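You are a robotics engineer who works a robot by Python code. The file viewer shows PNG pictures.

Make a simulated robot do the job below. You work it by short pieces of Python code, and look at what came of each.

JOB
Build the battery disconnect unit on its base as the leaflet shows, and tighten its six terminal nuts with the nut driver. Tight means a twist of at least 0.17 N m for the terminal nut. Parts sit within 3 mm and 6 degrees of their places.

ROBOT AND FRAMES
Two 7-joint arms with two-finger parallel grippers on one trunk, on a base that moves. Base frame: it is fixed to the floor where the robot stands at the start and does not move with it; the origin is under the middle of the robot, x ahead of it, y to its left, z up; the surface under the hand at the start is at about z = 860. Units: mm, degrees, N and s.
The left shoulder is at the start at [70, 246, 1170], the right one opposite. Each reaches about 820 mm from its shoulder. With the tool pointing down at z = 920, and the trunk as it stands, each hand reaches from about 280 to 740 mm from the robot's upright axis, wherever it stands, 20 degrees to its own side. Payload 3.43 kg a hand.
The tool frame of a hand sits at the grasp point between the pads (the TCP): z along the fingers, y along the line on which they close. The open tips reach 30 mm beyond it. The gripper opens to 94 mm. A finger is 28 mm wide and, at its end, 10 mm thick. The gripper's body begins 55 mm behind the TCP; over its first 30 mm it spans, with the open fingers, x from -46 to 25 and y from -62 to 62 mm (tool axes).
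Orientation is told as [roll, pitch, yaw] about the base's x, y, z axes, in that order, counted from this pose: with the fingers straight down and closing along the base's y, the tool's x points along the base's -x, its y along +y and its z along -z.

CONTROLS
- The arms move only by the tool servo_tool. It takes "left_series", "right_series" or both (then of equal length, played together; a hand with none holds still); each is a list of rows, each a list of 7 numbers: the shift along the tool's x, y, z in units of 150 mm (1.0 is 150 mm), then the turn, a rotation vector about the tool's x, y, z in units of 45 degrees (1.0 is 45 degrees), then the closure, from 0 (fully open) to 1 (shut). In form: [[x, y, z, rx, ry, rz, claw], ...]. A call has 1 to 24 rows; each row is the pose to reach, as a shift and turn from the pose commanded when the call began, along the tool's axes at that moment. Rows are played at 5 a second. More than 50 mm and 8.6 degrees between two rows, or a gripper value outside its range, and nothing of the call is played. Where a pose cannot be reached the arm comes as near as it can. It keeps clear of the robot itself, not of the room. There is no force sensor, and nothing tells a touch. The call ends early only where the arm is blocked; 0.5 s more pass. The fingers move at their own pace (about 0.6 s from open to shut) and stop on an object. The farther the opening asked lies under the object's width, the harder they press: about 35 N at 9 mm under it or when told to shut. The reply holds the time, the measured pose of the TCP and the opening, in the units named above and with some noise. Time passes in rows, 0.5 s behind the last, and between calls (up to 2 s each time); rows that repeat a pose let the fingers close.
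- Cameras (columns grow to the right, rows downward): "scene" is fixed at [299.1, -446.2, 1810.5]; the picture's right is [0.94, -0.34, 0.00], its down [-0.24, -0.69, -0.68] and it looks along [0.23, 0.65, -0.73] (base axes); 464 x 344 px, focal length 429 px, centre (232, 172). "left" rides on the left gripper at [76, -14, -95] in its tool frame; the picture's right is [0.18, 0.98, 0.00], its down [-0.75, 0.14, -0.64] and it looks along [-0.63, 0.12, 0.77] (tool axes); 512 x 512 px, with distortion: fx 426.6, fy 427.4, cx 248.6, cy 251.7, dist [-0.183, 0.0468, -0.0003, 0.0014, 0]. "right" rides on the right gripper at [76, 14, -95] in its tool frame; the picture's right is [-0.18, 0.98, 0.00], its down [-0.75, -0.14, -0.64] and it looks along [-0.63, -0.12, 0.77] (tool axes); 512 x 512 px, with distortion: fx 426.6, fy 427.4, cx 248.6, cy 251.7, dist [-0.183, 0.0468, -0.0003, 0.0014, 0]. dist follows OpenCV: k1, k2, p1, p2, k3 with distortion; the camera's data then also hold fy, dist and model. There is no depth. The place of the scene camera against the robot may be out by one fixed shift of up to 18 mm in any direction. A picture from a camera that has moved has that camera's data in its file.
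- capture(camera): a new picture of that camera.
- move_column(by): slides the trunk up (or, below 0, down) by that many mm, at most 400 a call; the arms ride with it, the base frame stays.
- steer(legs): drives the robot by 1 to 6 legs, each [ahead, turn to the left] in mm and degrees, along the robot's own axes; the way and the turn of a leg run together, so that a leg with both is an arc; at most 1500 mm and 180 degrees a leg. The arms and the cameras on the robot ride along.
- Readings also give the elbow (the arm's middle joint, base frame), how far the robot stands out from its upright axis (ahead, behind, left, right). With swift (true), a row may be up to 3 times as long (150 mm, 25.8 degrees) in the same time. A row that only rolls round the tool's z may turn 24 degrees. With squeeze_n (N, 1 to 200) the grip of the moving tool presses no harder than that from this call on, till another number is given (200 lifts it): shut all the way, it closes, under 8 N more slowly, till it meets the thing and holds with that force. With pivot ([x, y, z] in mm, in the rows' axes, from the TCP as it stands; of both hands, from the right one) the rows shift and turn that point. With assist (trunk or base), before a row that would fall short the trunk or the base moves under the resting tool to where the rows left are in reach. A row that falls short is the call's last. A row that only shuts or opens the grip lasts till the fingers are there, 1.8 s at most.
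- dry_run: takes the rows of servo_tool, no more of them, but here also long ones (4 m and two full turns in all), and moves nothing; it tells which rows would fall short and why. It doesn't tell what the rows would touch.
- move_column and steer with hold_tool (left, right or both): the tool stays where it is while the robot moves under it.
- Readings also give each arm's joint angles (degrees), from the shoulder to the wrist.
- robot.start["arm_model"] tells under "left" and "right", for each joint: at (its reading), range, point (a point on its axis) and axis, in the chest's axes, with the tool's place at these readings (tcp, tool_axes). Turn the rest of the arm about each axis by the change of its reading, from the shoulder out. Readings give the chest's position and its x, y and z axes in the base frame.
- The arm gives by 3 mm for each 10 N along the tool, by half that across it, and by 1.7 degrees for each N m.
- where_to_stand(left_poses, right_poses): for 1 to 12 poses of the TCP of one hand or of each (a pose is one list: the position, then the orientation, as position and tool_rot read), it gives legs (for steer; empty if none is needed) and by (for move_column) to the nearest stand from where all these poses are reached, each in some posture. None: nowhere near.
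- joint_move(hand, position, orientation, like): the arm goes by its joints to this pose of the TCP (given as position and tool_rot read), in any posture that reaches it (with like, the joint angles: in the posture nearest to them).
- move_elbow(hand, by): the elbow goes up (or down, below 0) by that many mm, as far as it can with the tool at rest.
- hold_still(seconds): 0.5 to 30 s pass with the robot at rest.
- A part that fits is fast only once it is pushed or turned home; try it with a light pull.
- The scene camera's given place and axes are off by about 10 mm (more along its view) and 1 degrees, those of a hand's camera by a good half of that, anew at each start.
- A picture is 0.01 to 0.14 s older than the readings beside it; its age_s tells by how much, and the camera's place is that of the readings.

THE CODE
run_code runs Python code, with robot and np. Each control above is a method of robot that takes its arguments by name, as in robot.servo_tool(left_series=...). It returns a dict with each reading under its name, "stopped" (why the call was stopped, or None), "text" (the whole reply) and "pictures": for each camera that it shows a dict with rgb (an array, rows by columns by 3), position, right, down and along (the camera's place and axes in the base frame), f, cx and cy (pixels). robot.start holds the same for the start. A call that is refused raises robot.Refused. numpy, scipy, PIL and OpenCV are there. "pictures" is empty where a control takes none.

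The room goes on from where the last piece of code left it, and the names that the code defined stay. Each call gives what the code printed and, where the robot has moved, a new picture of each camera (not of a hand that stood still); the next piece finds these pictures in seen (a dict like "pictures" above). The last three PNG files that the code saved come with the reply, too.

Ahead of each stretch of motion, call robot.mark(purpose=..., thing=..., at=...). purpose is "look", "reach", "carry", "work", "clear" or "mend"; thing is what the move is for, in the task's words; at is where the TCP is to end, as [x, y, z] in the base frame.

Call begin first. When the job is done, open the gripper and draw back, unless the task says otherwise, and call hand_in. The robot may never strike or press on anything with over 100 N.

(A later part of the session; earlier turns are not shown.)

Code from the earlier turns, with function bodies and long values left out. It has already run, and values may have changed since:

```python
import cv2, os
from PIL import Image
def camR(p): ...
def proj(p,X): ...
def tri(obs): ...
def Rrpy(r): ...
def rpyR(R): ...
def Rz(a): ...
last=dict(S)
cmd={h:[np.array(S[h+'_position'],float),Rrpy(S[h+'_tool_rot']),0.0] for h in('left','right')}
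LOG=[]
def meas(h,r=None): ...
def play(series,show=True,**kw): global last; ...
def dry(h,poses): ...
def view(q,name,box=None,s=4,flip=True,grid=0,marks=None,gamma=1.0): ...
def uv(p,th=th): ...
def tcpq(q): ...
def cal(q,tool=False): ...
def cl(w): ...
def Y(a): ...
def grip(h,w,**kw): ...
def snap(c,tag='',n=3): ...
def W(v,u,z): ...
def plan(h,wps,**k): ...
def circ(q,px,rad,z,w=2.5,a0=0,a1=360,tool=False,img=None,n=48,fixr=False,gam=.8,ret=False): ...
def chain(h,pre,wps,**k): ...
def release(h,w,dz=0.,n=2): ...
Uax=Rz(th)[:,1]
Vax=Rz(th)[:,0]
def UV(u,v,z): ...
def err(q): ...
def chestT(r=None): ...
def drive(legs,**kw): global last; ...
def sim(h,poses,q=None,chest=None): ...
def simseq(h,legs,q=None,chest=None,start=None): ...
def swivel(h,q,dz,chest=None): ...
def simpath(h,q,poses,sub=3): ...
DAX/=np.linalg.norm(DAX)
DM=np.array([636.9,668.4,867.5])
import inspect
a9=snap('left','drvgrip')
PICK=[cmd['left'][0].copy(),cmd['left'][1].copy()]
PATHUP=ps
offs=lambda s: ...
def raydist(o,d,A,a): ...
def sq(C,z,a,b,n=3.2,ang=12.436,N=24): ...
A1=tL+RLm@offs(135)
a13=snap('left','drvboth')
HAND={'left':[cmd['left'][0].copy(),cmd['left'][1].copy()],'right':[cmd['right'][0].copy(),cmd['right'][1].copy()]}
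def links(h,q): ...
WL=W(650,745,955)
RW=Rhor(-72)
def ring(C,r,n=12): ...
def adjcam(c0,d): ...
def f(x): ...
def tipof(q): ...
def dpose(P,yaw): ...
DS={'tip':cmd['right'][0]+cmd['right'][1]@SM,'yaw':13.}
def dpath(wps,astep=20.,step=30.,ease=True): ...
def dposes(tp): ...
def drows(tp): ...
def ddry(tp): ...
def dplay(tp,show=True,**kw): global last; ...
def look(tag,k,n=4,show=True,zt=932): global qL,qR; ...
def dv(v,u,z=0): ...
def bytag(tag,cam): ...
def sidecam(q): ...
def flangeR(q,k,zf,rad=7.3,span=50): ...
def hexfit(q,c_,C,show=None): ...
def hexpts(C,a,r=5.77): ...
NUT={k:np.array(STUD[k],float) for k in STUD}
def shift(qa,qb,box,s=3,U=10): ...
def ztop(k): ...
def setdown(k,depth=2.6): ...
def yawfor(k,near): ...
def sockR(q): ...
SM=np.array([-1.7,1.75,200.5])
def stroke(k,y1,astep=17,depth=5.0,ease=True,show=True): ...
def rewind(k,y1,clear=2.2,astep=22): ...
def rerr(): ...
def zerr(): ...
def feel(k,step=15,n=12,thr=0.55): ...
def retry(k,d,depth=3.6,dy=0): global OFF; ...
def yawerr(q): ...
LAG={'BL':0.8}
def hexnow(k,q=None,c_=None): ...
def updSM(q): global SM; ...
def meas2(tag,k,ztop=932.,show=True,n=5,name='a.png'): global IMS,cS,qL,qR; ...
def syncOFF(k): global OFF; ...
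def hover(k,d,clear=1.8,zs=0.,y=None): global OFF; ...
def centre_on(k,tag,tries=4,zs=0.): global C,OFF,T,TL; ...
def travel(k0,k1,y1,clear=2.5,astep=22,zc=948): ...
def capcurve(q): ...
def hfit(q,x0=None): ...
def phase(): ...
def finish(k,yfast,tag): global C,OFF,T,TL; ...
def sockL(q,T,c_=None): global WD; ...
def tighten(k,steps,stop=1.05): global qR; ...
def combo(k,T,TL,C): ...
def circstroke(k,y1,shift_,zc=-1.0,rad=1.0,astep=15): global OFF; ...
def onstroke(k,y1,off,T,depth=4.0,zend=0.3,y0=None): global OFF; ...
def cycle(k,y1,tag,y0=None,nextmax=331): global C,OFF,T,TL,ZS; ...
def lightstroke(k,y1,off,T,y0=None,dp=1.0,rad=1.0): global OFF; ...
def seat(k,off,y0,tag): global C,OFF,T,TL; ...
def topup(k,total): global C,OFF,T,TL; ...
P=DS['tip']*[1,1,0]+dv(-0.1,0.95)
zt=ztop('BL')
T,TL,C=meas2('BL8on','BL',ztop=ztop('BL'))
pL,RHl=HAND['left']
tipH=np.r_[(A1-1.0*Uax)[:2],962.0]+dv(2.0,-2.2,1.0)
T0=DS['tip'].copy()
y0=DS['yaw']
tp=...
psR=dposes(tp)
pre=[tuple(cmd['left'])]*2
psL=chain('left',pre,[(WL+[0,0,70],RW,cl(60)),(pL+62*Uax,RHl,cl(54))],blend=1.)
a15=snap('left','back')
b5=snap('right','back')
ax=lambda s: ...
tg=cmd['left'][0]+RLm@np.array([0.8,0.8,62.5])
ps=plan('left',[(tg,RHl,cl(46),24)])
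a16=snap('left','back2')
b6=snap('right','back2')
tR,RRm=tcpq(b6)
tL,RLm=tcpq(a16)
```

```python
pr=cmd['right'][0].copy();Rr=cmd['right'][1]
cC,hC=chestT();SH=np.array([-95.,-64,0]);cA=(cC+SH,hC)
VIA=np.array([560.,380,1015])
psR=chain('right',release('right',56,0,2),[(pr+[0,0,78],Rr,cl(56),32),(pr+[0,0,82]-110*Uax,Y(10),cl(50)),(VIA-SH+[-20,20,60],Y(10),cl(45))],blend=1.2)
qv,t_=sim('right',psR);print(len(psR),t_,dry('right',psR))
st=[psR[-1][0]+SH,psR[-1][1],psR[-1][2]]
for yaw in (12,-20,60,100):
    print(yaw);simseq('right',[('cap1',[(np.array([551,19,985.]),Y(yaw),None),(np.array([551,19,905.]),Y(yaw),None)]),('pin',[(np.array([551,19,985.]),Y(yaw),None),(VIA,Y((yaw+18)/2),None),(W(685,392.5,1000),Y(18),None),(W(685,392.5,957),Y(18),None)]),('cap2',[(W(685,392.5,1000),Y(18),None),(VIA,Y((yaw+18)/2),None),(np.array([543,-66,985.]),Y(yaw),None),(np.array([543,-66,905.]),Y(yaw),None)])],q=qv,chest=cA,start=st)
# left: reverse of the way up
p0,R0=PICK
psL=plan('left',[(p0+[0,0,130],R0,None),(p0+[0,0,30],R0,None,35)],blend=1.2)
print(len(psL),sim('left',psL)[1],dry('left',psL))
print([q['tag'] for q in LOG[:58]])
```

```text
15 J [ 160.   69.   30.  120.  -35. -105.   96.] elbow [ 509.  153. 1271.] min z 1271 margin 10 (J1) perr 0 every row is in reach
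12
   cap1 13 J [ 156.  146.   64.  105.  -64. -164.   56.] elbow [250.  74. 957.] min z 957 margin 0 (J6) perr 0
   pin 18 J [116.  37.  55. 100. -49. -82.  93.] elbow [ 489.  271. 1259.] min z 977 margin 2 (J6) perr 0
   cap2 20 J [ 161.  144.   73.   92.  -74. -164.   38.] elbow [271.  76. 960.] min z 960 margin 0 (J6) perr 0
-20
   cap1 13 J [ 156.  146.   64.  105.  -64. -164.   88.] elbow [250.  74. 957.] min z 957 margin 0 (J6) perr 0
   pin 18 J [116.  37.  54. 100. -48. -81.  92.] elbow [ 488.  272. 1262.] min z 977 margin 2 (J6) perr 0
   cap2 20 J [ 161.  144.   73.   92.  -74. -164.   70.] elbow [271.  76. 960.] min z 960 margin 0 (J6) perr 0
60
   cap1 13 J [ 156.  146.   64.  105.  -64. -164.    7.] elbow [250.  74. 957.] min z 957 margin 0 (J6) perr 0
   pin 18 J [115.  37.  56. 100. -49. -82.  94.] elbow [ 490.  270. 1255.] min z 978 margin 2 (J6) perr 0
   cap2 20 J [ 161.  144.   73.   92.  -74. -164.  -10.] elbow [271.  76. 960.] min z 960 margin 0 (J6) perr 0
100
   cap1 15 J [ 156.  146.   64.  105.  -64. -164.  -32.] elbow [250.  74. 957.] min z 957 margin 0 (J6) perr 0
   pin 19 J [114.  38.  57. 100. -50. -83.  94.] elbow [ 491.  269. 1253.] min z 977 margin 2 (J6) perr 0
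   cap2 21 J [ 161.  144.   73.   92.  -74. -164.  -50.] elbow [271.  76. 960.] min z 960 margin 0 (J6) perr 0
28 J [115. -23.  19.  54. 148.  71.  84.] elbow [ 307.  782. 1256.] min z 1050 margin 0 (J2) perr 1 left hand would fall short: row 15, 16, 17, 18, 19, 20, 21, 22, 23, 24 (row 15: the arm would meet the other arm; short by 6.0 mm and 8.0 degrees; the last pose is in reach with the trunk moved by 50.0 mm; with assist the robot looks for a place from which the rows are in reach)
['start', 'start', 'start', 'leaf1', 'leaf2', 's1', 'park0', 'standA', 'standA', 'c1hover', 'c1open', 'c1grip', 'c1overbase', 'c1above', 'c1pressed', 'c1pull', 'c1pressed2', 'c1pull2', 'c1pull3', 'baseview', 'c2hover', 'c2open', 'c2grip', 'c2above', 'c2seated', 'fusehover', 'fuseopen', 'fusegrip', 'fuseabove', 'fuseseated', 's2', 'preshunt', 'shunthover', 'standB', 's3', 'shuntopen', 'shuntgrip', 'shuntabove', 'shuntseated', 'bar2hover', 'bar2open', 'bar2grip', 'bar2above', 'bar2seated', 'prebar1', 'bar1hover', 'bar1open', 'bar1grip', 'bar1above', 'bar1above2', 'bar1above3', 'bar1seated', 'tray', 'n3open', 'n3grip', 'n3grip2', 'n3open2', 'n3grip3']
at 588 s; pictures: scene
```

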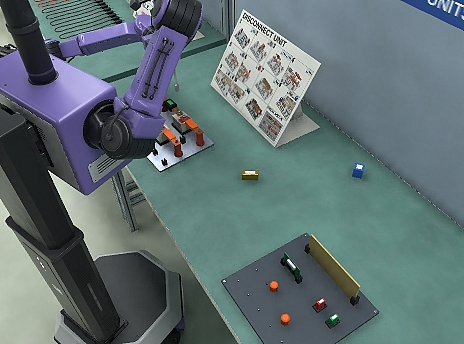

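```python
for yv,zv in ((108,1040),(130,1040),(108,1000)):
    psR=chain('right',release('right',56,0,2),[(pr+[0,0,78],Rr,cl(56),32),(pr+[0,0,82]-110*Uax,Y(45),cl(50)),(np.r_[(VIA-SH)[:2]+[-50,90],zv],Y(yv),cl(45))],blend=1.2)
    qv,t_=sim('right',psR);print(yv,len(psR),t_,dry('right',psR))
    st=[psR[-1][0]+SH,psR[-1][1],psR[-1][2]]
    for yaw in (100,):
        simseq('right',[('cap1',[(VIA,Y(yaw),None),(np.array([551,19,985.]),Y(yaw),None),(np.array([551,19,905.]),Y(yaw),None)]),('pin',[(np.array([551,19,985.]),Y(yaw),None),(VIA,Y(104),None),(W(685,392.5,1000),Y(108),None),(W(685,392.5,957),Y(108),None)]),('cap2',[(W(685,392.5,1000),Y(108),None),(VIA,Y(104),None),(np.array([543,-66,985.]),Y(yaw),None),(np.array([543,-66,905.]),Y(yaw),None)])],q=qv,chest=cA,start=st)
psL=[(P_,R_,1.0) for P_,R_,_ in PATHUP[-2:0:-1]]
print(len(psL),sim('left',psL)[1])
for t in ['n1open','n2open','n3open','nutBRhover']:
    q=bytag(t,'right');print(t,q['tcp'].round(),rpyR(q['R']).round(),q['J'])
```

```text
108 20 J [145.  54.  38. 119. -36. -91.  77.] elbow [ 537.  221. 1307.] min z 1307 margin 7 (J1) perr 0 every row is in reach
   cap1 15 J [ 153.  143.   63.  104.  -62. -164.   47.] elbow [251.  63. 969.] min z 969 margin 0 (J6) perr 0
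   pin 18 J [113.  37.  58.  98. -46. -86.  80.] elbow [ 492.  273. 1250.] min z 989 margin 2 (J6) perr 0
   cap2 20 J [ 158.  142.   72.   91.  -72. -164.   29.] elbow [268.  66. 969.] min z 969 margin 0 (J6) perr 0
130 23 J [140.  57.  45. 119. -38. -96.  59.] elbow [ 544.  217. 1289.] min z 1289 margin 7 (J1) perr 0 every row is in reach
   cap1 16 J [ 153.  143.   63.  104.  -61. -164.   47.] elbow [251.  63. 969.] min z 969 margin 0 (J6) perr 0
   pin 18 J [113.  37.  58.  98. -46. -86.  80.] elbow [ 492.  273. 1250.] min z 989 margin 1 (J6) perr 0
   cap2 20 J [ 158.  142.   72.   91.  -72. -164.   29.] elbow [268.  66. 969.] min z 969 margin 0 (J6) perr 0
108 20 J [141.  53.  36. 120. -43. -84.  75.] elbow [ 545.  228. 1298.] min z 1298 margin 7 (J1) perr 0 every row is in reach
   cap1 15 J [ 153.  143.   63.  104.  -62. -164.   47.] elbow [250.  62. 969.] min z 969 margin 0 (J6) perr 0
   pin 18 J [113.  37.  58.  98. -46. -86.  80.] elbow [ 492.  273. 1249.] min z 990 margin 2 (J6) perr 0
   cap2 20 J [ 158.  142.   72.   91.  -72. -164.   29.] elbow [268.  66. 969.] min z 969 margin 0 (J6) perr 0
27 J [117. -23.  19.  54. 148.  72.  83.] elbow [ 305.  781. 1263.] min z 1050 margin 0 (J2) perr 1
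n1open [484.  45. 902.] [ -0.   2. 178.] [ 107.6  144.5   72.   120.8  -69.7 -111.3  -52.3]
n2open [504.   7. 901.] [ -0.   2. 179.] [ 115.9  143.    71.5  111.6  -70.1 -117.9  -57.3]
n3open [560.  77. 899.] [ 0.  3. 60.] [ 120.7  130.7   63.1  110.7  -70.5 -116.    74.2]
nutBRhover [504. 666. 982.] [  -0.    2. -175.] [  92.1   29.1   87.9   89.7  -53.4 -107.6   21.1]
at 588 s; pictures: scene
```

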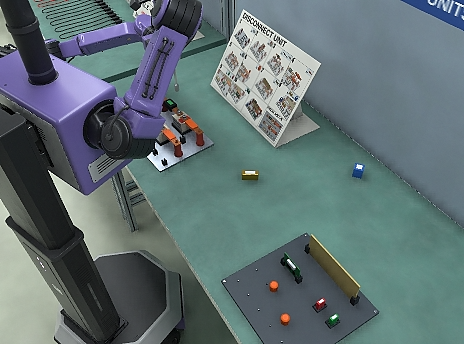

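```python
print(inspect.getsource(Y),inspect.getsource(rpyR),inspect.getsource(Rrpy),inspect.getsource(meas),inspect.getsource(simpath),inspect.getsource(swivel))
R0=np.diag([-1.,1,-1]);print(rpyR(bytag('n1open','right')['R']),np.abs(Y(8)-cmd['right'][1]).max())
for yv,zv in ((108,1040),(140,1040)):
    psR=chain('right',release('right',56,0,2),[(pr+[0,0,78],Rr,cl(56),32),(pr+[0,0,82]-110*Uax,Y(45),cl(50)),(np.r_[(VIA-SH)[:2]+[-50,90],zv],Y(yv),cl(45))],blend=1.2)
    qv,t_=sim('right',psR);print(yv,len(psR),t_,dry('right',psR))
    st=[psR[-1][0]+SH,psR[-1][1],psR[-1][2]]
    for yaw in (100,):
        simseq('right',[('cap1',[(VIA,Y(yaw),None),(np.array([551,19,985.]),Y(yaw),None),(np.array([551,19,905.]),Y(yaw),None)]),('pin',[(np.array([551,19,985.]),Y(yaw),None),(VIA,Y(104),None),(W(685,392.5,1000),Y(108),None),(W(685,392.5,957),Y(108),None)]),('cap2',[(W(685,392.5,1000),Y(108),None),(VIA,Y(104),None),(np.array([543,-66,985.]),Y(yaw),None),(np.array([543,-66,905.]),Y(yaw),None)])],q=qv,chest=cA,start=st)
```

```text
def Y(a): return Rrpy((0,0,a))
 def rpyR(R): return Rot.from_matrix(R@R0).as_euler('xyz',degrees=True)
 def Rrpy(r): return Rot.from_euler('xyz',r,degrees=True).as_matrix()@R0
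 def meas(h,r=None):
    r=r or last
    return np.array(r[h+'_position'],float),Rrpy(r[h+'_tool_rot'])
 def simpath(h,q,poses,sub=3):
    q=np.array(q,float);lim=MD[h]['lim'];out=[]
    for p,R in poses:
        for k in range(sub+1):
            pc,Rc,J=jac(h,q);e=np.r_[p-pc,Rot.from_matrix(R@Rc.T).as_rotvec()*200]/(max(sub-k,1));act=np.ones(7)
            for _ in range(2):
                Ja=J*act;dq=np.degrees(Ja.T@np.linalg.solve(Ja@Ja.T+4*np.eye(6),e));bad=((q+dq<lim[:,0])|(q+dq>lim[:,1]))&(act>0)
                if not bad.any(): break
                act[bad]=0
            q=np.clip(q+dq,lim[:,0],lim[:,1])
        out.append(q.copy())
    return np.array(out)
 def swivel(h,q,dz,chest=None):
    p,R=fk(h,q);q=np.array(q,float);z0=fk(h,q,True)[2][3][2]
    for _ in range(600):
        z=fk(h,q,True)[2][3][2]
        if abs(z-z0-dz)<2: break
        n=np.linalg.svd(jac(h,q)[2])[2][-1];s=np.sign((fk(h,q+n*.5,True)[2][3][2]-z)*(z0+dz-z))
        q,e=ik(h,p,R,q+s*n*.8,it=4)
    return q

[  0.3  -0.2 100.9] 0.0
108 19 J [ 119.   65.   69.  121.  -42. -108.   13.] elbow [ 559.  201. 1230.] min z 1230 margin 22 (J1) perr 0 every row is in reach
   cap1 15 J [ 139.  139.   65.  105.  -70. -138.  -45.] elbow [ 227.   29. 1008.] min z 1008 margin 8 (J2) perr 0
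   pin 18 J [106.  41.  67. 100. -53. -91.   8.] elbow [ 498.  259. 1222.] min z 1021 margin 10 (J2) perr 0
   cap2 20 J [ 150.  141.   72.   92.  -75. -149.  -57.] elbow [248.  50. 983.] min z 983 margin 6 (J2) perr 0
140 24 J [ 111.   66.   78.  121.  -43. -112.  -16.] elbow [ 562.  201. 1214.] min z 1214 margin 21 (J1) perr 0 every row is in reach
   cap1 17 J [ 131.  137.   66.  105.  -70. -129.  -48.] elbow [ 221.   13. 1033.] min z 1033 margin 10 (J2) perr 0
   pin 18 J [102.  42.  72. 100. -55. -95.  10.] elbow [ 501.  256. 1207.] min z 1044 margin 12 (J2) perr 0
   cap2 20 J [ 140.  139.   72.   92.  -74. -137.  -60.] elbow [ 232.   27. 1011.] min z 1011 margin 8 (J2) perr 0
at 588 s; pictures: scene
```

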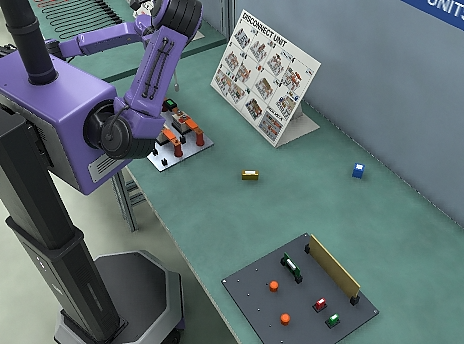

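```python
def qtrace(h,ps,q):
    Rb=Rz(hC);return simpath(h,q,[(Rb.T@(p_[0]-cC),Rb.T@p_[1]) for p_ in ps])
psL=[(P_,R_,1.0) for P_,R_,_ in PATHUP[-2::-1]]
qU=qtrace('left',PATHUP,a9['J']);qD=qtrace('left',psL,np.array(last['left_joint angles']))
for i in range(0,len(psL),2): print(qU[-2-i].round(),qD[i].round(),links('left',qD[i])[3].round())
for dz in(-20,-40,-60):
    q_=swivel('left',np.array(last['left_joint angles']),dz);print(dz,q_.round(),sim('left',psL,q_)[1])
```

```text
[ 49.  32. 135.  91. 114.  83. -93.] [ 58.  38. 122.  91. 129.  77. -98.] [ 123.  994. 1052.]
[ 45.  35. 136.  98. 114.  68. -74.] [ 56.  42. 121.  98. 130.  61. -80.] [ 101. 1001. 1051.]
[ 45.  39. 134. 105. 109.  54. -52.] [ 58.  46. 118. 105. 129.  45. -59.] [  85. 1010. 1062.]
[ 48.  43. 129. 110.  99.  41. -23.] [ 66.  50. 108. 110. 124.  29. -32.] [  78. 1021. 1091.]
[ 54.  45. 122. 114.  78.  37.  12.] [ 87.  51.  86. 114. 109.  14.   9.] [  86. 1029. 1157.]
[ 58.  43. 121. 116.  55.  46.  40.] [132.  31.  39. 116. 119. -14.  51.] [ 130.  969. 1324.]
[ 62.  39. 118. 115.  41.  60.  57.] [141.  17.  33. 115. 141. -13.  54.] [ 154.  911. 1372.]
[ 68.  34. 115. 112.  35.  74.  67.] [146.   6.  30. 112. 152.  -5.  60.] [ 173.  859. 1395.]
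[ 74.  28. 111. 105.  32.  87.  74.] [148.  -2.  29. 105. 158.   9.  66.] [ 190.  818. 1401.]
[ 79.  22. 108.  96.  32.  98.  79.] [148. -10.  28.  96. 160.  25.  70.] [ 211.  789. 1393.]
[ 83.  15. 105.  85.  34. 108.  81.] [144. -16.  25.  85. 161.  43.  72.] [ 236.  769. 1375.]
[ 87.   7. 103.  70.  36. 116.  82.] [137. -22.  21.  70. 160.  63.  74.] [ 264.  759. 1344.]
[ 87.  -0. 100.  55.  38. 122.  81.] [125. -23.  20.  55. 150.  80.  79.] [ 291.  773. 1297.]
[ 80.  -1. 100.  54.  36. 114.  85.] [117. -23.  19.  54. 148.  72.  83.] [ 305.  781. 1263.]
-20 [ 54.  34. 128.  90. 121.  83. -99.] J [ 84.  -1.  86.  53.  54. 102.  91.] elbow [ 289.  876. 1137.] min z 1029 margin 18 (J3) perr 0
-40 [ 49.  31. 135.  90. 113.  87. -97.] J [ 77.  -1.  99.  53.  36. 111.  86.] elbow [ 286.  872. 1107.] min z 1006 margin 10 (J3) perr 0
-60 [ 45.  26. 143.  90. 104.  92. -95.] J [ 70.  -3. 111.  53.  18. 119.  79.] elbow [ 284.  862. 1082.] min z 977 margin 1 (J3) perr 0
at 588 s; pictures: none, as the robot has not moved
```

```python
robot.mark(purpose='clear',thing='nut driver',at=[float(x) for x in pr+[0,0,82]-120*Uax])
psR=chain('right',release('right',56,0,2),[(pr+[0,0,78],Rr,cl(56),32),(pr+[0,0,82]-120*Uax,Y(40),cl(50))],blend=1.0)
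print(len(psR),[(round(uv(x[0])[0]),round(x[0][2])) for x in psR],dry('right',psR))
play({'right':psR})
robot.mark(purpose='carry',thing='nut driver back to its place',at=[float(x) for x in PICK[0]])
r=robot.move_elbow(hand='left',by=-38);last={**last,**r};print(r['stopped'],last['left_joint angles'],last['left_elbow'],meas('left')[0]-cmd['left'][0],last['left_gripper_width'])
a18=snap('left','back4')
psL=[(P_,R_,1.0) for P_,R_,_ in PATHUP[-2:0:-1]]
print(sim('left',psL)[1],dry('left',psL))
```

```text
10 [(632, 1164), (632, 1164), (632, 1180), (632, 1210), (625, 1233), (606, 1243), (580, 1244), (553, 1245), (526, 1246), (512, 1246)] every row is in reach
t=591.4 right pos [ 532.6  643.4 1246.8] rot [0.5, 0.2, 39.8] w 50.1 err [-0.33  1.24  0.4 ] [ 0.26  0.47 -0.2 ] J [150.8, 30.4, 60.0, 95.5, -1.8, -114.6, 84.6]
None [48.3, 30.1, 136.6, 89.6, 111.5, 87.4, -96.6] [136.1, 967.4, 1010.9] [-1.66 -2.04 -1.01] 26.3
J [ 79.  -1. 101.  54.  33. 116.  84.] elbow [ 287.  875. 1118.] min z 1002 margin 8 (J3) perr 0 every row is in reach
at 592 s; pictures: scene, right, left
```

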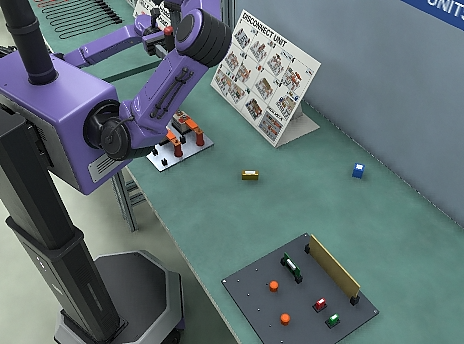

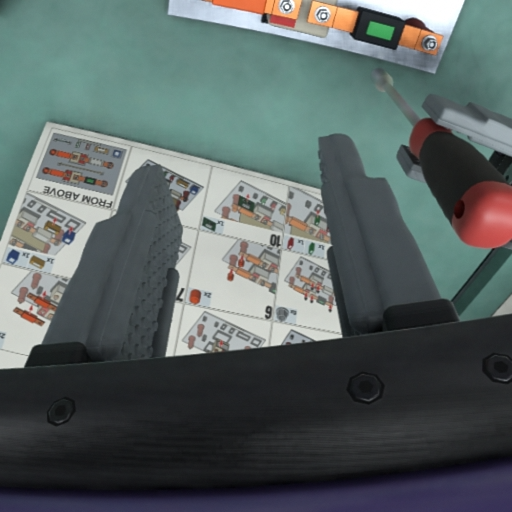

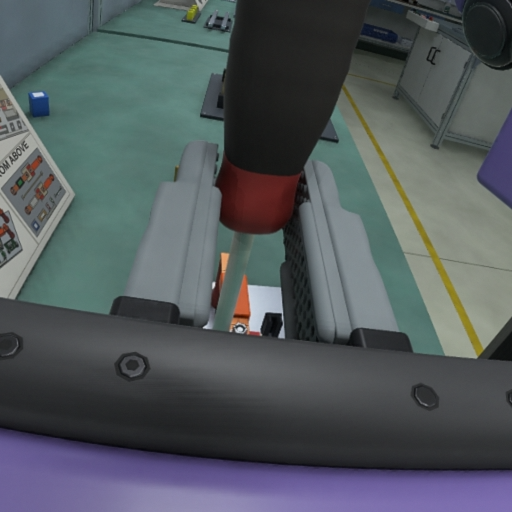

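```python
RP=np.r_[(VIA-SH)[:2]+[-50,90],1040]
psR=plan('right',[(RP,Y(108),cl(45))],astep=5.5);print(len(psR),sim('right',psR)[1],dry('right',psR))
psL=psL+[(PICK[0]+[0,0,20],PICK[1],1.0),(PICK[0]+[0,0,9],PICK[1],1.0)]
play({'left':psL,'right':psR})
a19=snap('left','laying');print(err(a19),tcpq(a19)[0],tcpq(a9)[0])
Image.fromarray(np.hstack([view(q,None,(130,0,400,350),s=2,flip=False,grid=50) for q in (a9,a19)])).save('a.png')
```

```text
14 J [ 121.   65.   67.  121.  -42. -107.   13.] elbow [ 558.  202. 1234.] min z 1234 margin 20 (J1) perr 0 every row is in reach
t=599.5 left pos [608.4 798.5 901.9] rot [0.0, 2.7, -77.2] w 26.3 err [-1.   -0.42 -1.39] [-0.  0. -0.] J [85.9, -0.9, 81.4, 53.2, 59.2, 98.8, 93.2]
t=599.5 right pos [ 604.5  535.3 1038.4] rot [0.4, -0.2, 107.9] w 44.8 err [-0.5  1.3 -1.6] [ 0.07  0.44 -0.1 ] J [120.2, 65.0, 67.1, 120.9, -42.8, -106.4, 12.9]
[-0.62 -0.04 -1.75] [608.78 798.88 901.54] [608.48 799.75 893.83]
at 600 s; pictures: scene, right, left, a.png
```

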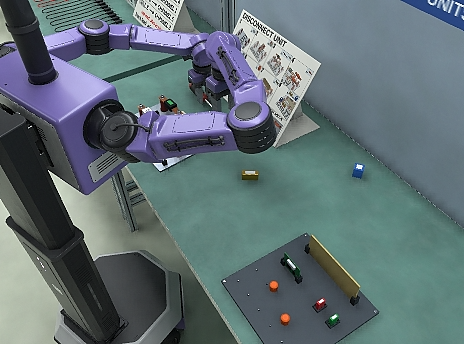

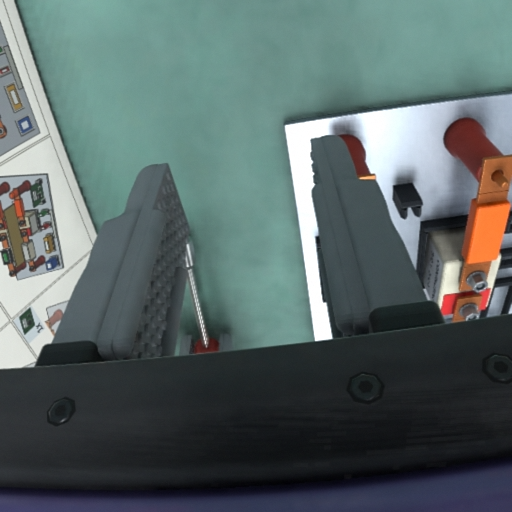

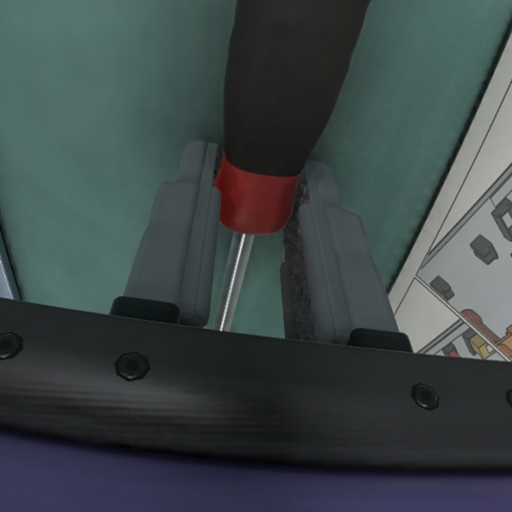

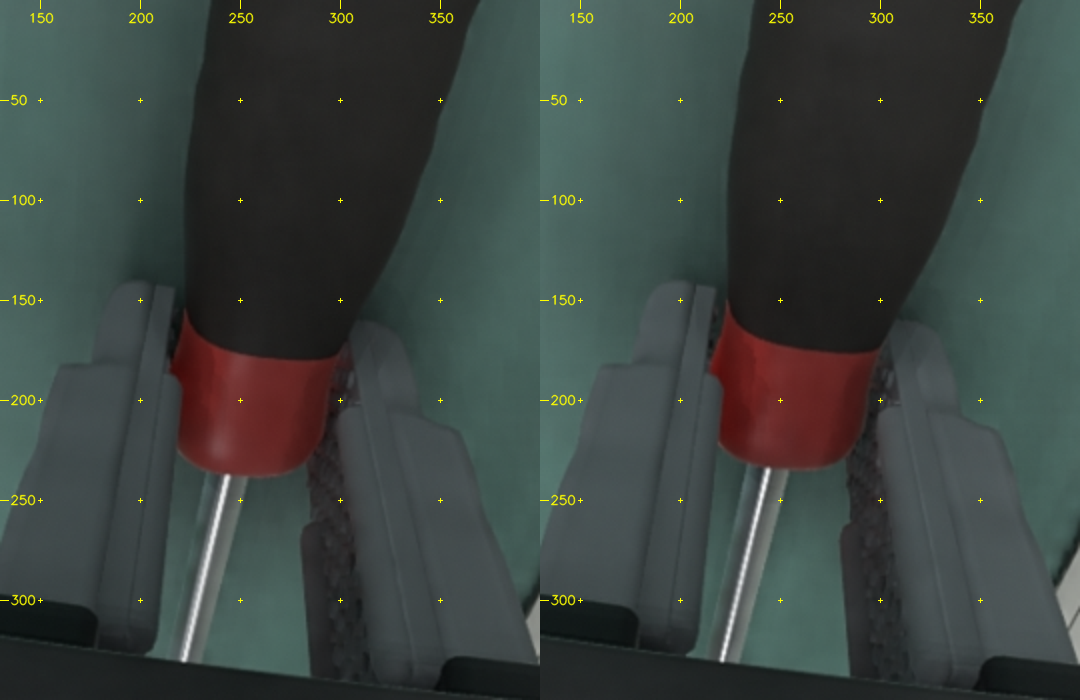

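```python
pk=PICK[0]+[0,0,1.5];Rk=PICK[1]
play({'left':[(pk+[0,0,3],Rk,1.0),(pk,Rk,1.0)]})
PARKL=UV(880,600,1080)
robot.mark(purpose='clear',thing='nut driver',at=[float(x) for x in PARKL])
ps=chain('left',release('left',48,0,3),[(pk+[0,0,45],Rk,cl(50),22),(pk+[0,0,130]-30*Vax+30*Uax,Rk,cl(50)),(PARKL,Y(-50),cl(50))],blend=1.2)
print(len(ps),sim('left',ps)[1],dry('left',ps))
play({'left':ps})
a20=snap('left','parked');b8=snap('right','drvlaid')
mk=proj(cal(b8),np.array([DM+1.2*Vax+s*DAX for s in (0,22,123,138,148)]))
view(b8,'a.png',box=(130,200,330,380),s=5,flip=False,grid=20,marks=mk);
```

```text
t=600.3 left pos [608.9 797.7 895.8] rot [0.1, 2.7, -77.1] w 26.3 err [-0.5  -1.22  0.01] [ 0.02 -0.1   0.1 ] J [85.1, -1.2, 81.3, 52.6, 59.1, 98.1, 93.4]
15 J [108.  54.  84.  99.  62. 119. 101.] elbow [  66. 1027. 1226.] min z 1141 margin 22 (J2) perr 0 every row is in reach
t=604.2 left pos [ 397.8  988.3 1079.1] rot [-0.2, -0.1, -49.9] w 49.6 err [ 1.38 -0.26 -0.9 ] [-0.21  0.09  0.1 ] J [108.5, 53.9, 82.8, 99.5, 62.3, 118.0, 101.8]
at 604 s; pictures: scene, left, a.png
```

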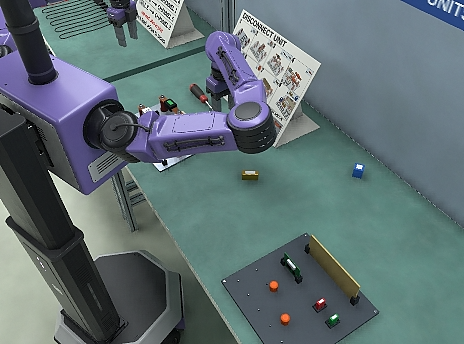

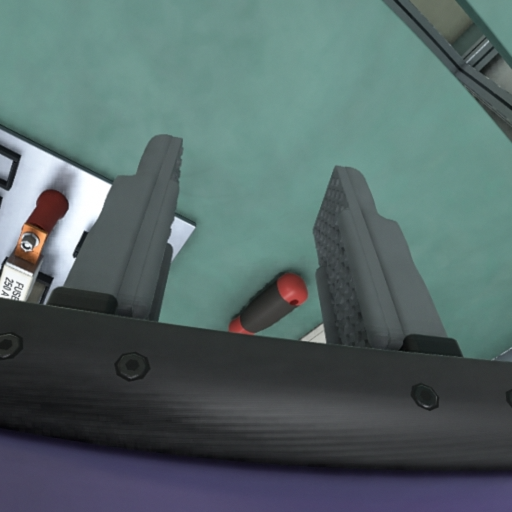

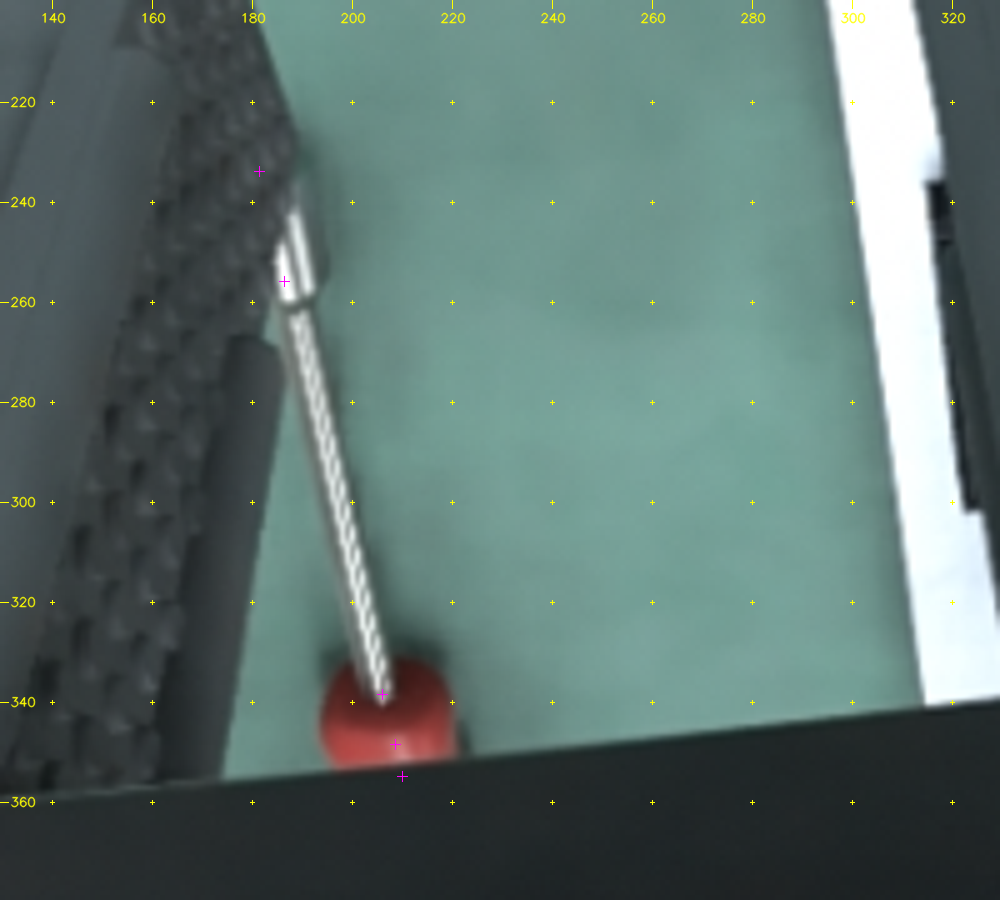

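```python
robot.mark(purpose='reach',thing='orange cap',at=[551.,19.,905.])
drive([[-110,0]])
b9=snap('right','standA2')
view(bytag('leaf1','left'),'a.png',s=2.4,flip=False);view(bytag('leaf2','left'),'b.png',s=2.4,flip=False);
```

```text
None t 606.1 robot [19.5, 442.8, 34.0] chest [21.5, 439.6, 1170.2] 33.89 [('left', array([ 306.7,  928.2, 1078. ]), array([ 0.76,  0.61, -2.  ])), ('right', array([ 512.2,  473.4, 1037.9]), array([-1.47,  0.76, -2.1 ]))]
at 606 s; pictures: scene, right, left, a.png, b.png
```

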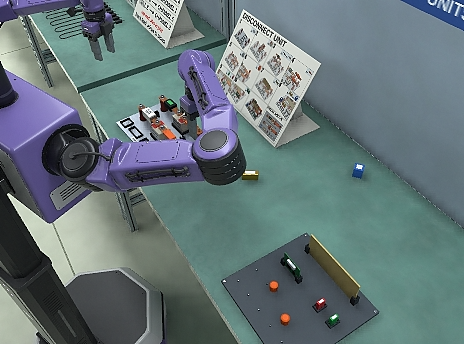

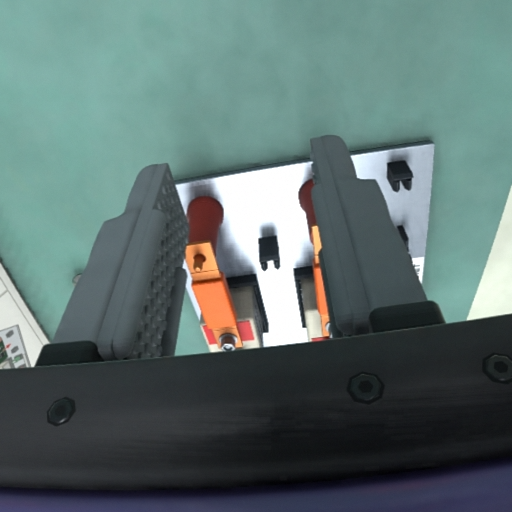

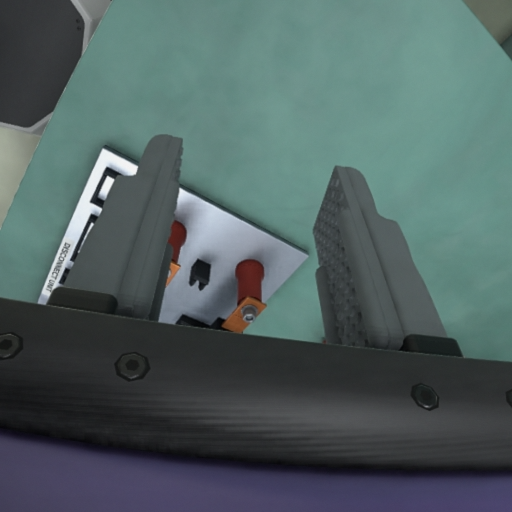

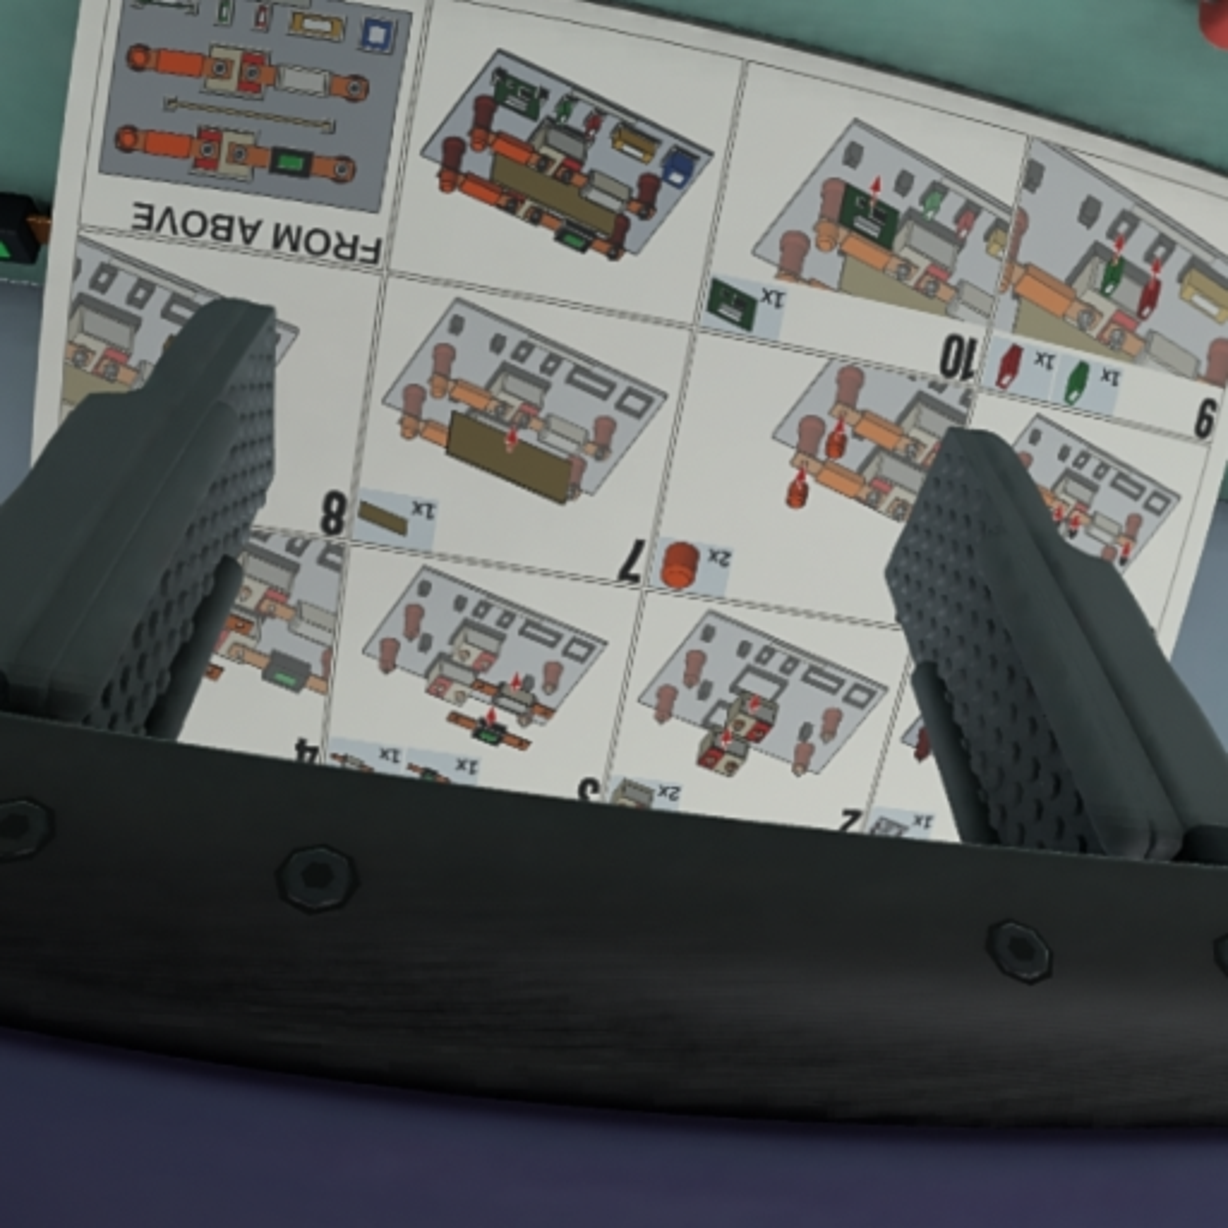

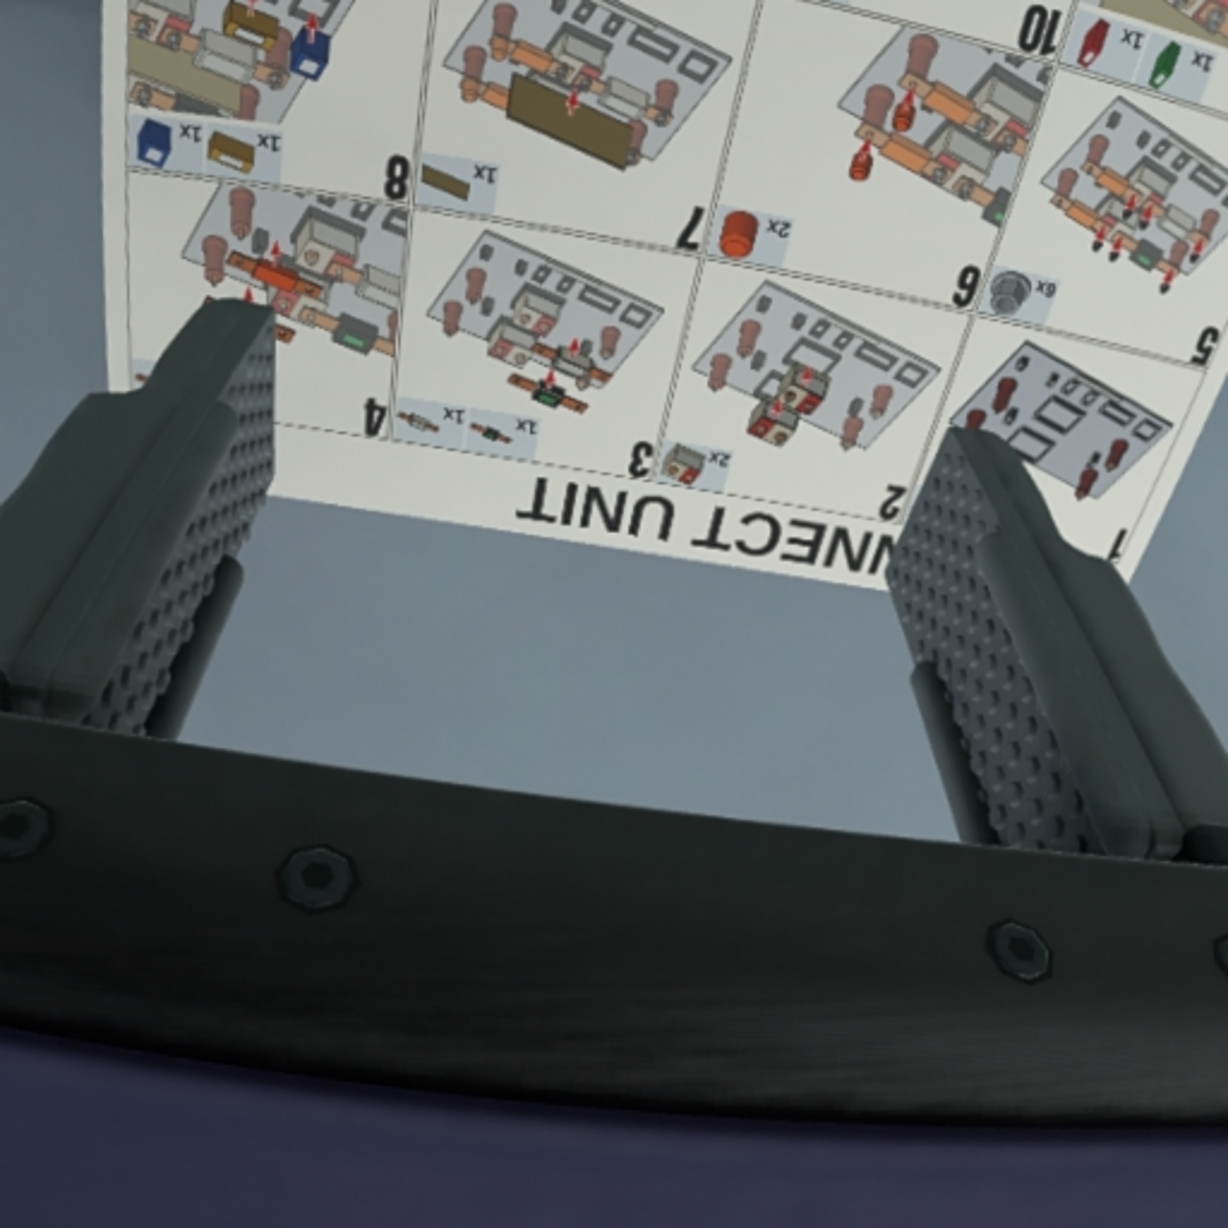

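```python
def visible(q,X,m=12):
    c_=cal(q);Xc=(np.array(X)-c_['position'])@camR(c_)
    if Xc[2]<30 or np.hypot(Xc[0],Xc[1])/Xc[2]>.95: return False
    x,y=proj(c_,X)
    if not(m<x<512-m and m<y): return False
    if q['cam']=='left': x=497-x
    if y>365-0.095*x-m: return False
    w=q['w']
    for sg in(1,-1):
        P_=np.array([[xx,sg*(w/2+yy),zz] for xx in(14,-14) for yy,zz in((0,30),(10,30),(0,-50),(20,10),(20,-50))])
        px=proj(cal(q,True),P_)
        if q['cam']=='left': px[:,0]=497-px[:,0]
        if cv2.pointPolygonTest(cv2.convexHull(px.astype(np.float32)),(float(x),float(y)),True)>-m*.5: return False
    return True
def seenby(X,dmax=330,m=12,cams=('right','left'),i0=0):
    o=[]
    for q in LOG[i0:]:
        if q['cam'] in cams and 'tcp' in q and visible(q,X,m):
            d=np.linalg.norm(cal(q)['position']-X)
            if d<dmax: o.append((q,d))
    return sorted(o,key=lambda x:x[1])
def crops(X,qs,name,mm=22,px=330,cols=4,marks=None,gamma=.8):
    ims=[]
    for q in qs:
        c_=cal(q);pc=proj(c_,X);r_=int(round(mm*427/((X-c_['position'])@c_['along'])));x0=int(np.clip(round(pc[0])-r_,0,512-2*r_));y0=int(np.clip(round(pc[1])-r_,0,512-2*r_))
        im=view(q,None,(x0,y0,x0+2*r_,y0+2*r_),s=px/(2*r_),flip=False,grid=10 if r_<40 else 20,gamma=gamma,marks=proj(c_,np.array(marks)) if marks is not None else pc)
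        o=np.zeros((px,px,3),np.uint8);o[:min(px,im.shape[0]),:min(px,im.shape[1])]=im[:px,:px];cv2.putText(o,f"{q['id']} {q['tag']}",(60,px-8),0,.5,(255,255,255),1,cv2.LINE_AA);ims.append(o)
    while len(ims)%cols: ims.append(np.zeros_like(ims[0]))
    Image.fromarray(np.vstack([np.hstack(ims[i:i+cols]) for i in range(0,len(ims),cols)])).save(name)
for nm,X in (('a.png',np.array([551,19,886.])),('b.png',np.array([543,-66,886.]))):
    s_=seenby(X,360);print([(q['id'],q['tag'],round(d)) for q,d in s_]);crops(X,[q for q,d in s_[:8]],nm,mm=26)
crops(W(685,392.5,930.5),[b9,b8],'c.png',mm=20,px=450,cols=2,marks=[W(685,392.5,930.5),W(600.7,392.3,930.5)])
```

```text
[(72, 'n1open', 137), (68, 'n2open', 147), (55, 'n3grip2', 152), (54, 'n3grip', 152), (53, 'n3open', 153), (56, 'n3open2', 155), (57, 'n3grip3', 155), (52, 'tray', 247)]
[(64, 'n6open', 129)]
at 606 s; pictures: a.png, b.png, c.png
```

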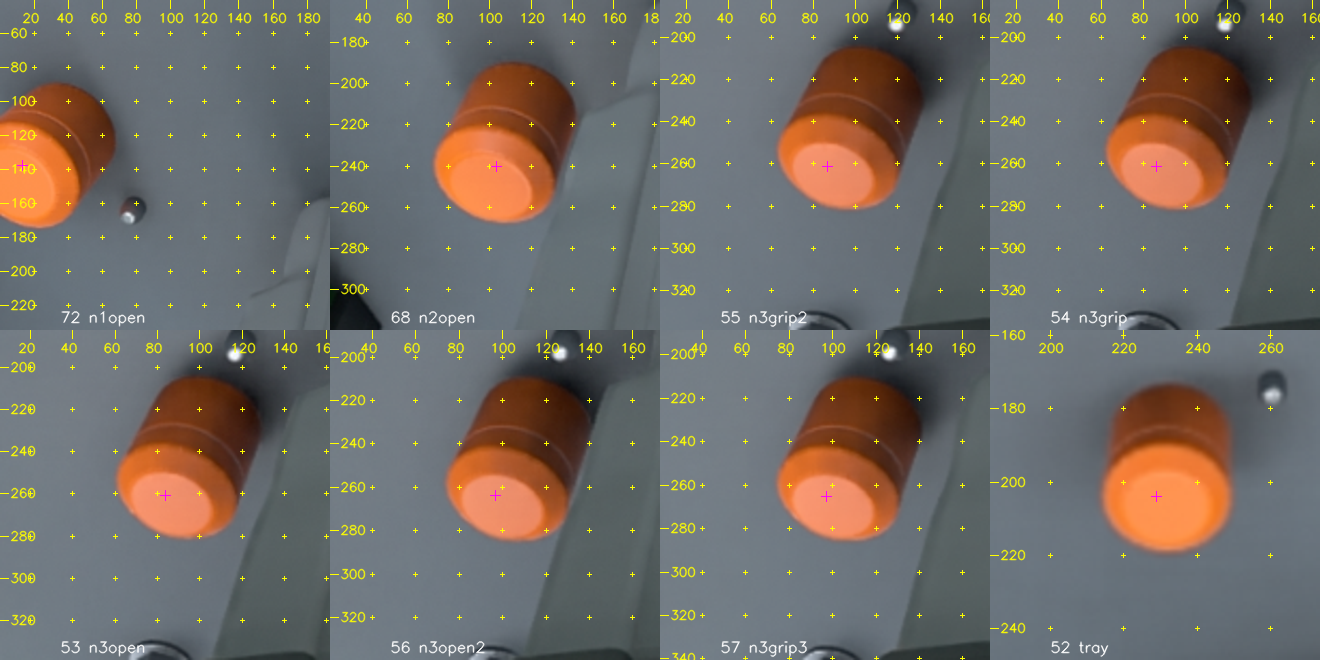

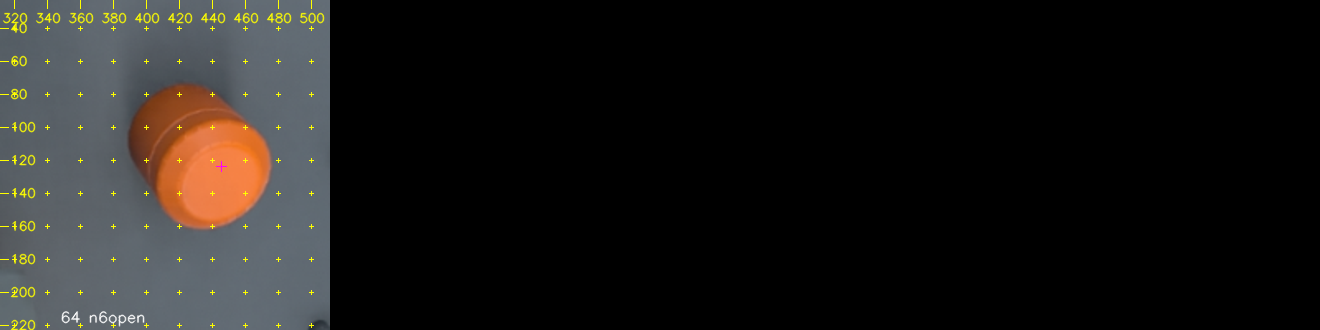

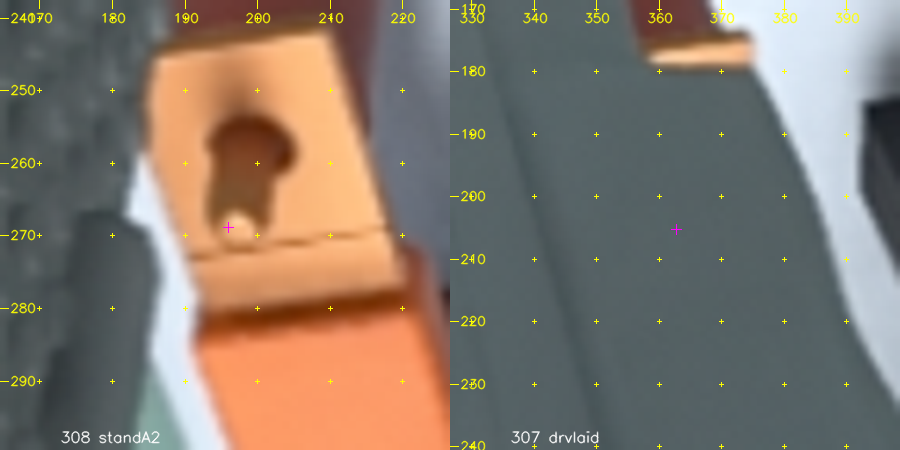

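```python
obs=[(LOG[68],(100,246)),(LOG[55],(89,264)),(LOG[53],(87,264)),(LOG[56],(100,267)),(LOG[52],(231.5,206.5))]
px=[]
for q,p_ in obs:
    pc,C_,r_,rms=circ(q,p_,7,887,w=4,gam=1);px.append((cal(q),pc));print(q['id'],pc,C_,round(r_,2),round(rms,2))
X,res=tri(px);print(X,res)
ZC=X[2];CAP1=X.copy()
pc,C_,r_,rms=circ(LOG[64],(438,133),7,ZC,w=4,gam=1);CAP2=C_;print(CAP2,r_,rms)
ims=[]
for q,C_ in((LOG[68],CAP1),(LOG[55],CAP1),(LOG[64],CAP2)):
    pc=proj(cal(q),C_-[0,0,8]);mk=np.r_[ring(C_,7,16),ring(C_-[0,0,3],10,16),ring(np.r_[C_[:2],866.7],10,16)]
    ims.append(view(q,None,(round(pc[0])-55,round(pc[1])-55,round(pc[0])+55,round(pc[1])+55),s=5,flip=False,marks=proj(cal(q),mk),gamma=.8))
Image.fromarray(np.hstack(ims)).save('a.png')
```

```text
68 [ 98.73 250.26] [553.04  22.58 887.  ] 7.42 0.15
55 [ 89.36 266.1 ] [552.69  19.22 887.  ] 7.02 0.12
53 [ 86.77 265.72] [552.76  19.26 887.  ] 7.0 0.11
56 [100.02 269.77] [553.26  18.89 887.  ] 7.0 0.12
52 [231.64 208.05] [553.18  20.63 887.  ] 7.63 0.15
[551.94  20.79 888.91] [array([ 0.6, -0.4]), array([0.3, 0.7]), array([0. , 0.6]), array([-0.2, -0.8]), array([0.2, 0.1])]
[545.62 -63.84 888.91] 8.503405449783045 0.22850333051833438
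at 606 s; pictures: a.png
```

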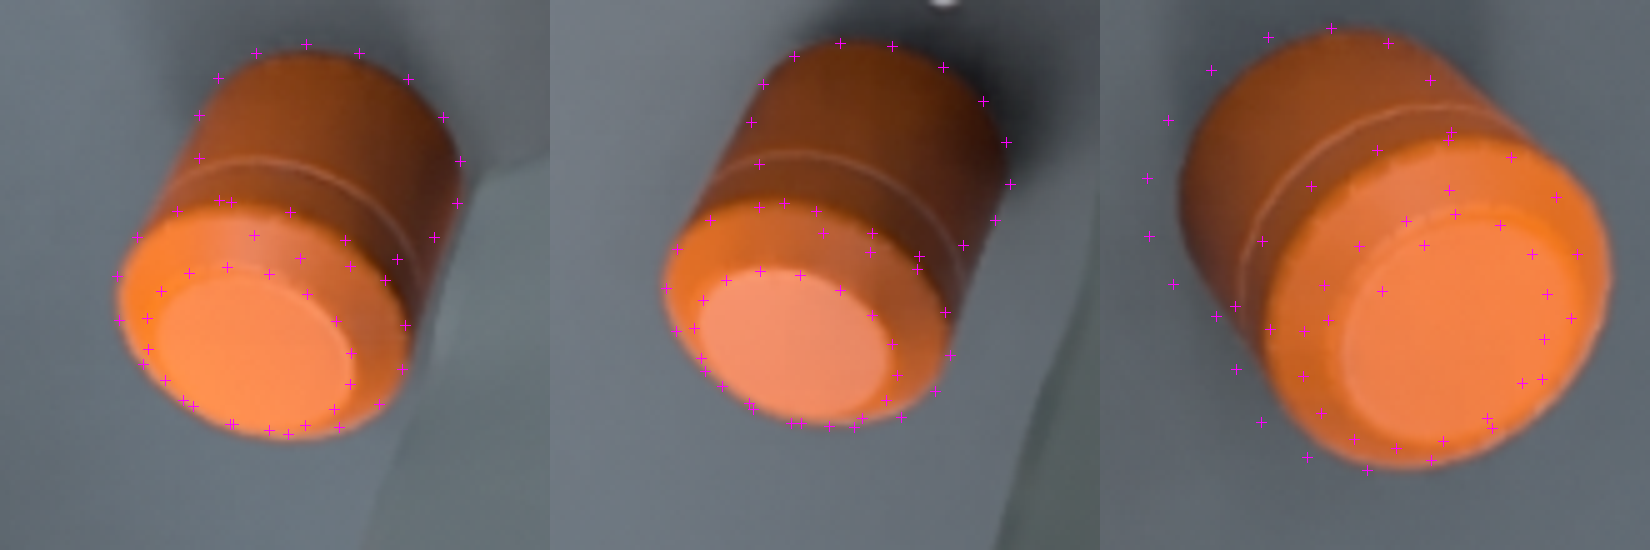

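```python
pc,C_,r_,rms=circ(LOG[64],(441,133),7,ZC,w=2,gam=1,fixr=True);CAP2=C_;print(CAP2,rms)
def trip(h,wps,blend=1.2,check=True,**k):
    ps=plan(h,wps,blend=blend,**k);q_,t_=sim(h,ps);d=dry(h,ps);print(len(ps),t_,'|',d)
    if 'every row' not in d: raise RuntimeError('not in reach')
    return ps
ET=np.array([0.8,0.8,-2.])
robot.mark(purpose='reach',thing='orange cap',at=[552.,20.6,904.])
tg=np.r_[CAP1[:2],932]-ET
ps=trip('right',[(VIA,Y(104),cl(42)),(tg+[0,20,50],Y(100),cl(40)),(tg,Y(100),cl(40),22)])
play({'right':ps})
q=snap('right','cap1hover');print(err(q))
pc,C_,r_,rms=circ(q,proj(cal(q),CAP1),7,ZC,w=4,gam=1,fixr=True);print(C_,rms,'in tool',tcpq(q)[1].T@(C_-tcpq(q)[0]))
view(q,'a.png',box=(130,60,380,260),s=4,flip=False,grid=20,marks=proj(cal(q),np.r_[ring(C_,7,16),ring(np.r_[C_[:2],866.7],10,16)]));
```

```text
[543.82 -64.22 888.91] 0.14964587867347046
15 J [ 135.  137.   69.  106.  -63. -141.  -41.] elbow [ 230.   21. 1027.] min z 1027 margin 10 (J2) perr 0 | every row is in reach
t=609.6 right pos [547.1  20.8 931.6] rot [-0.1, -0.1, 100.0] w 40.5 err [-4.04  0.81 -2.4 ] [ 0.12 -0.08 -0.  ] J [128.0, 136.1, 70.2, 107.0, -64.4, -132.8, -44.6]
[-3.91  0.66 -2.24]
[551.96  21.97 888.91] 0.2766542252463555 in tool [-0.39 -4.87 42.84]
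at 610 s; pictures: scene, right, a.png
```

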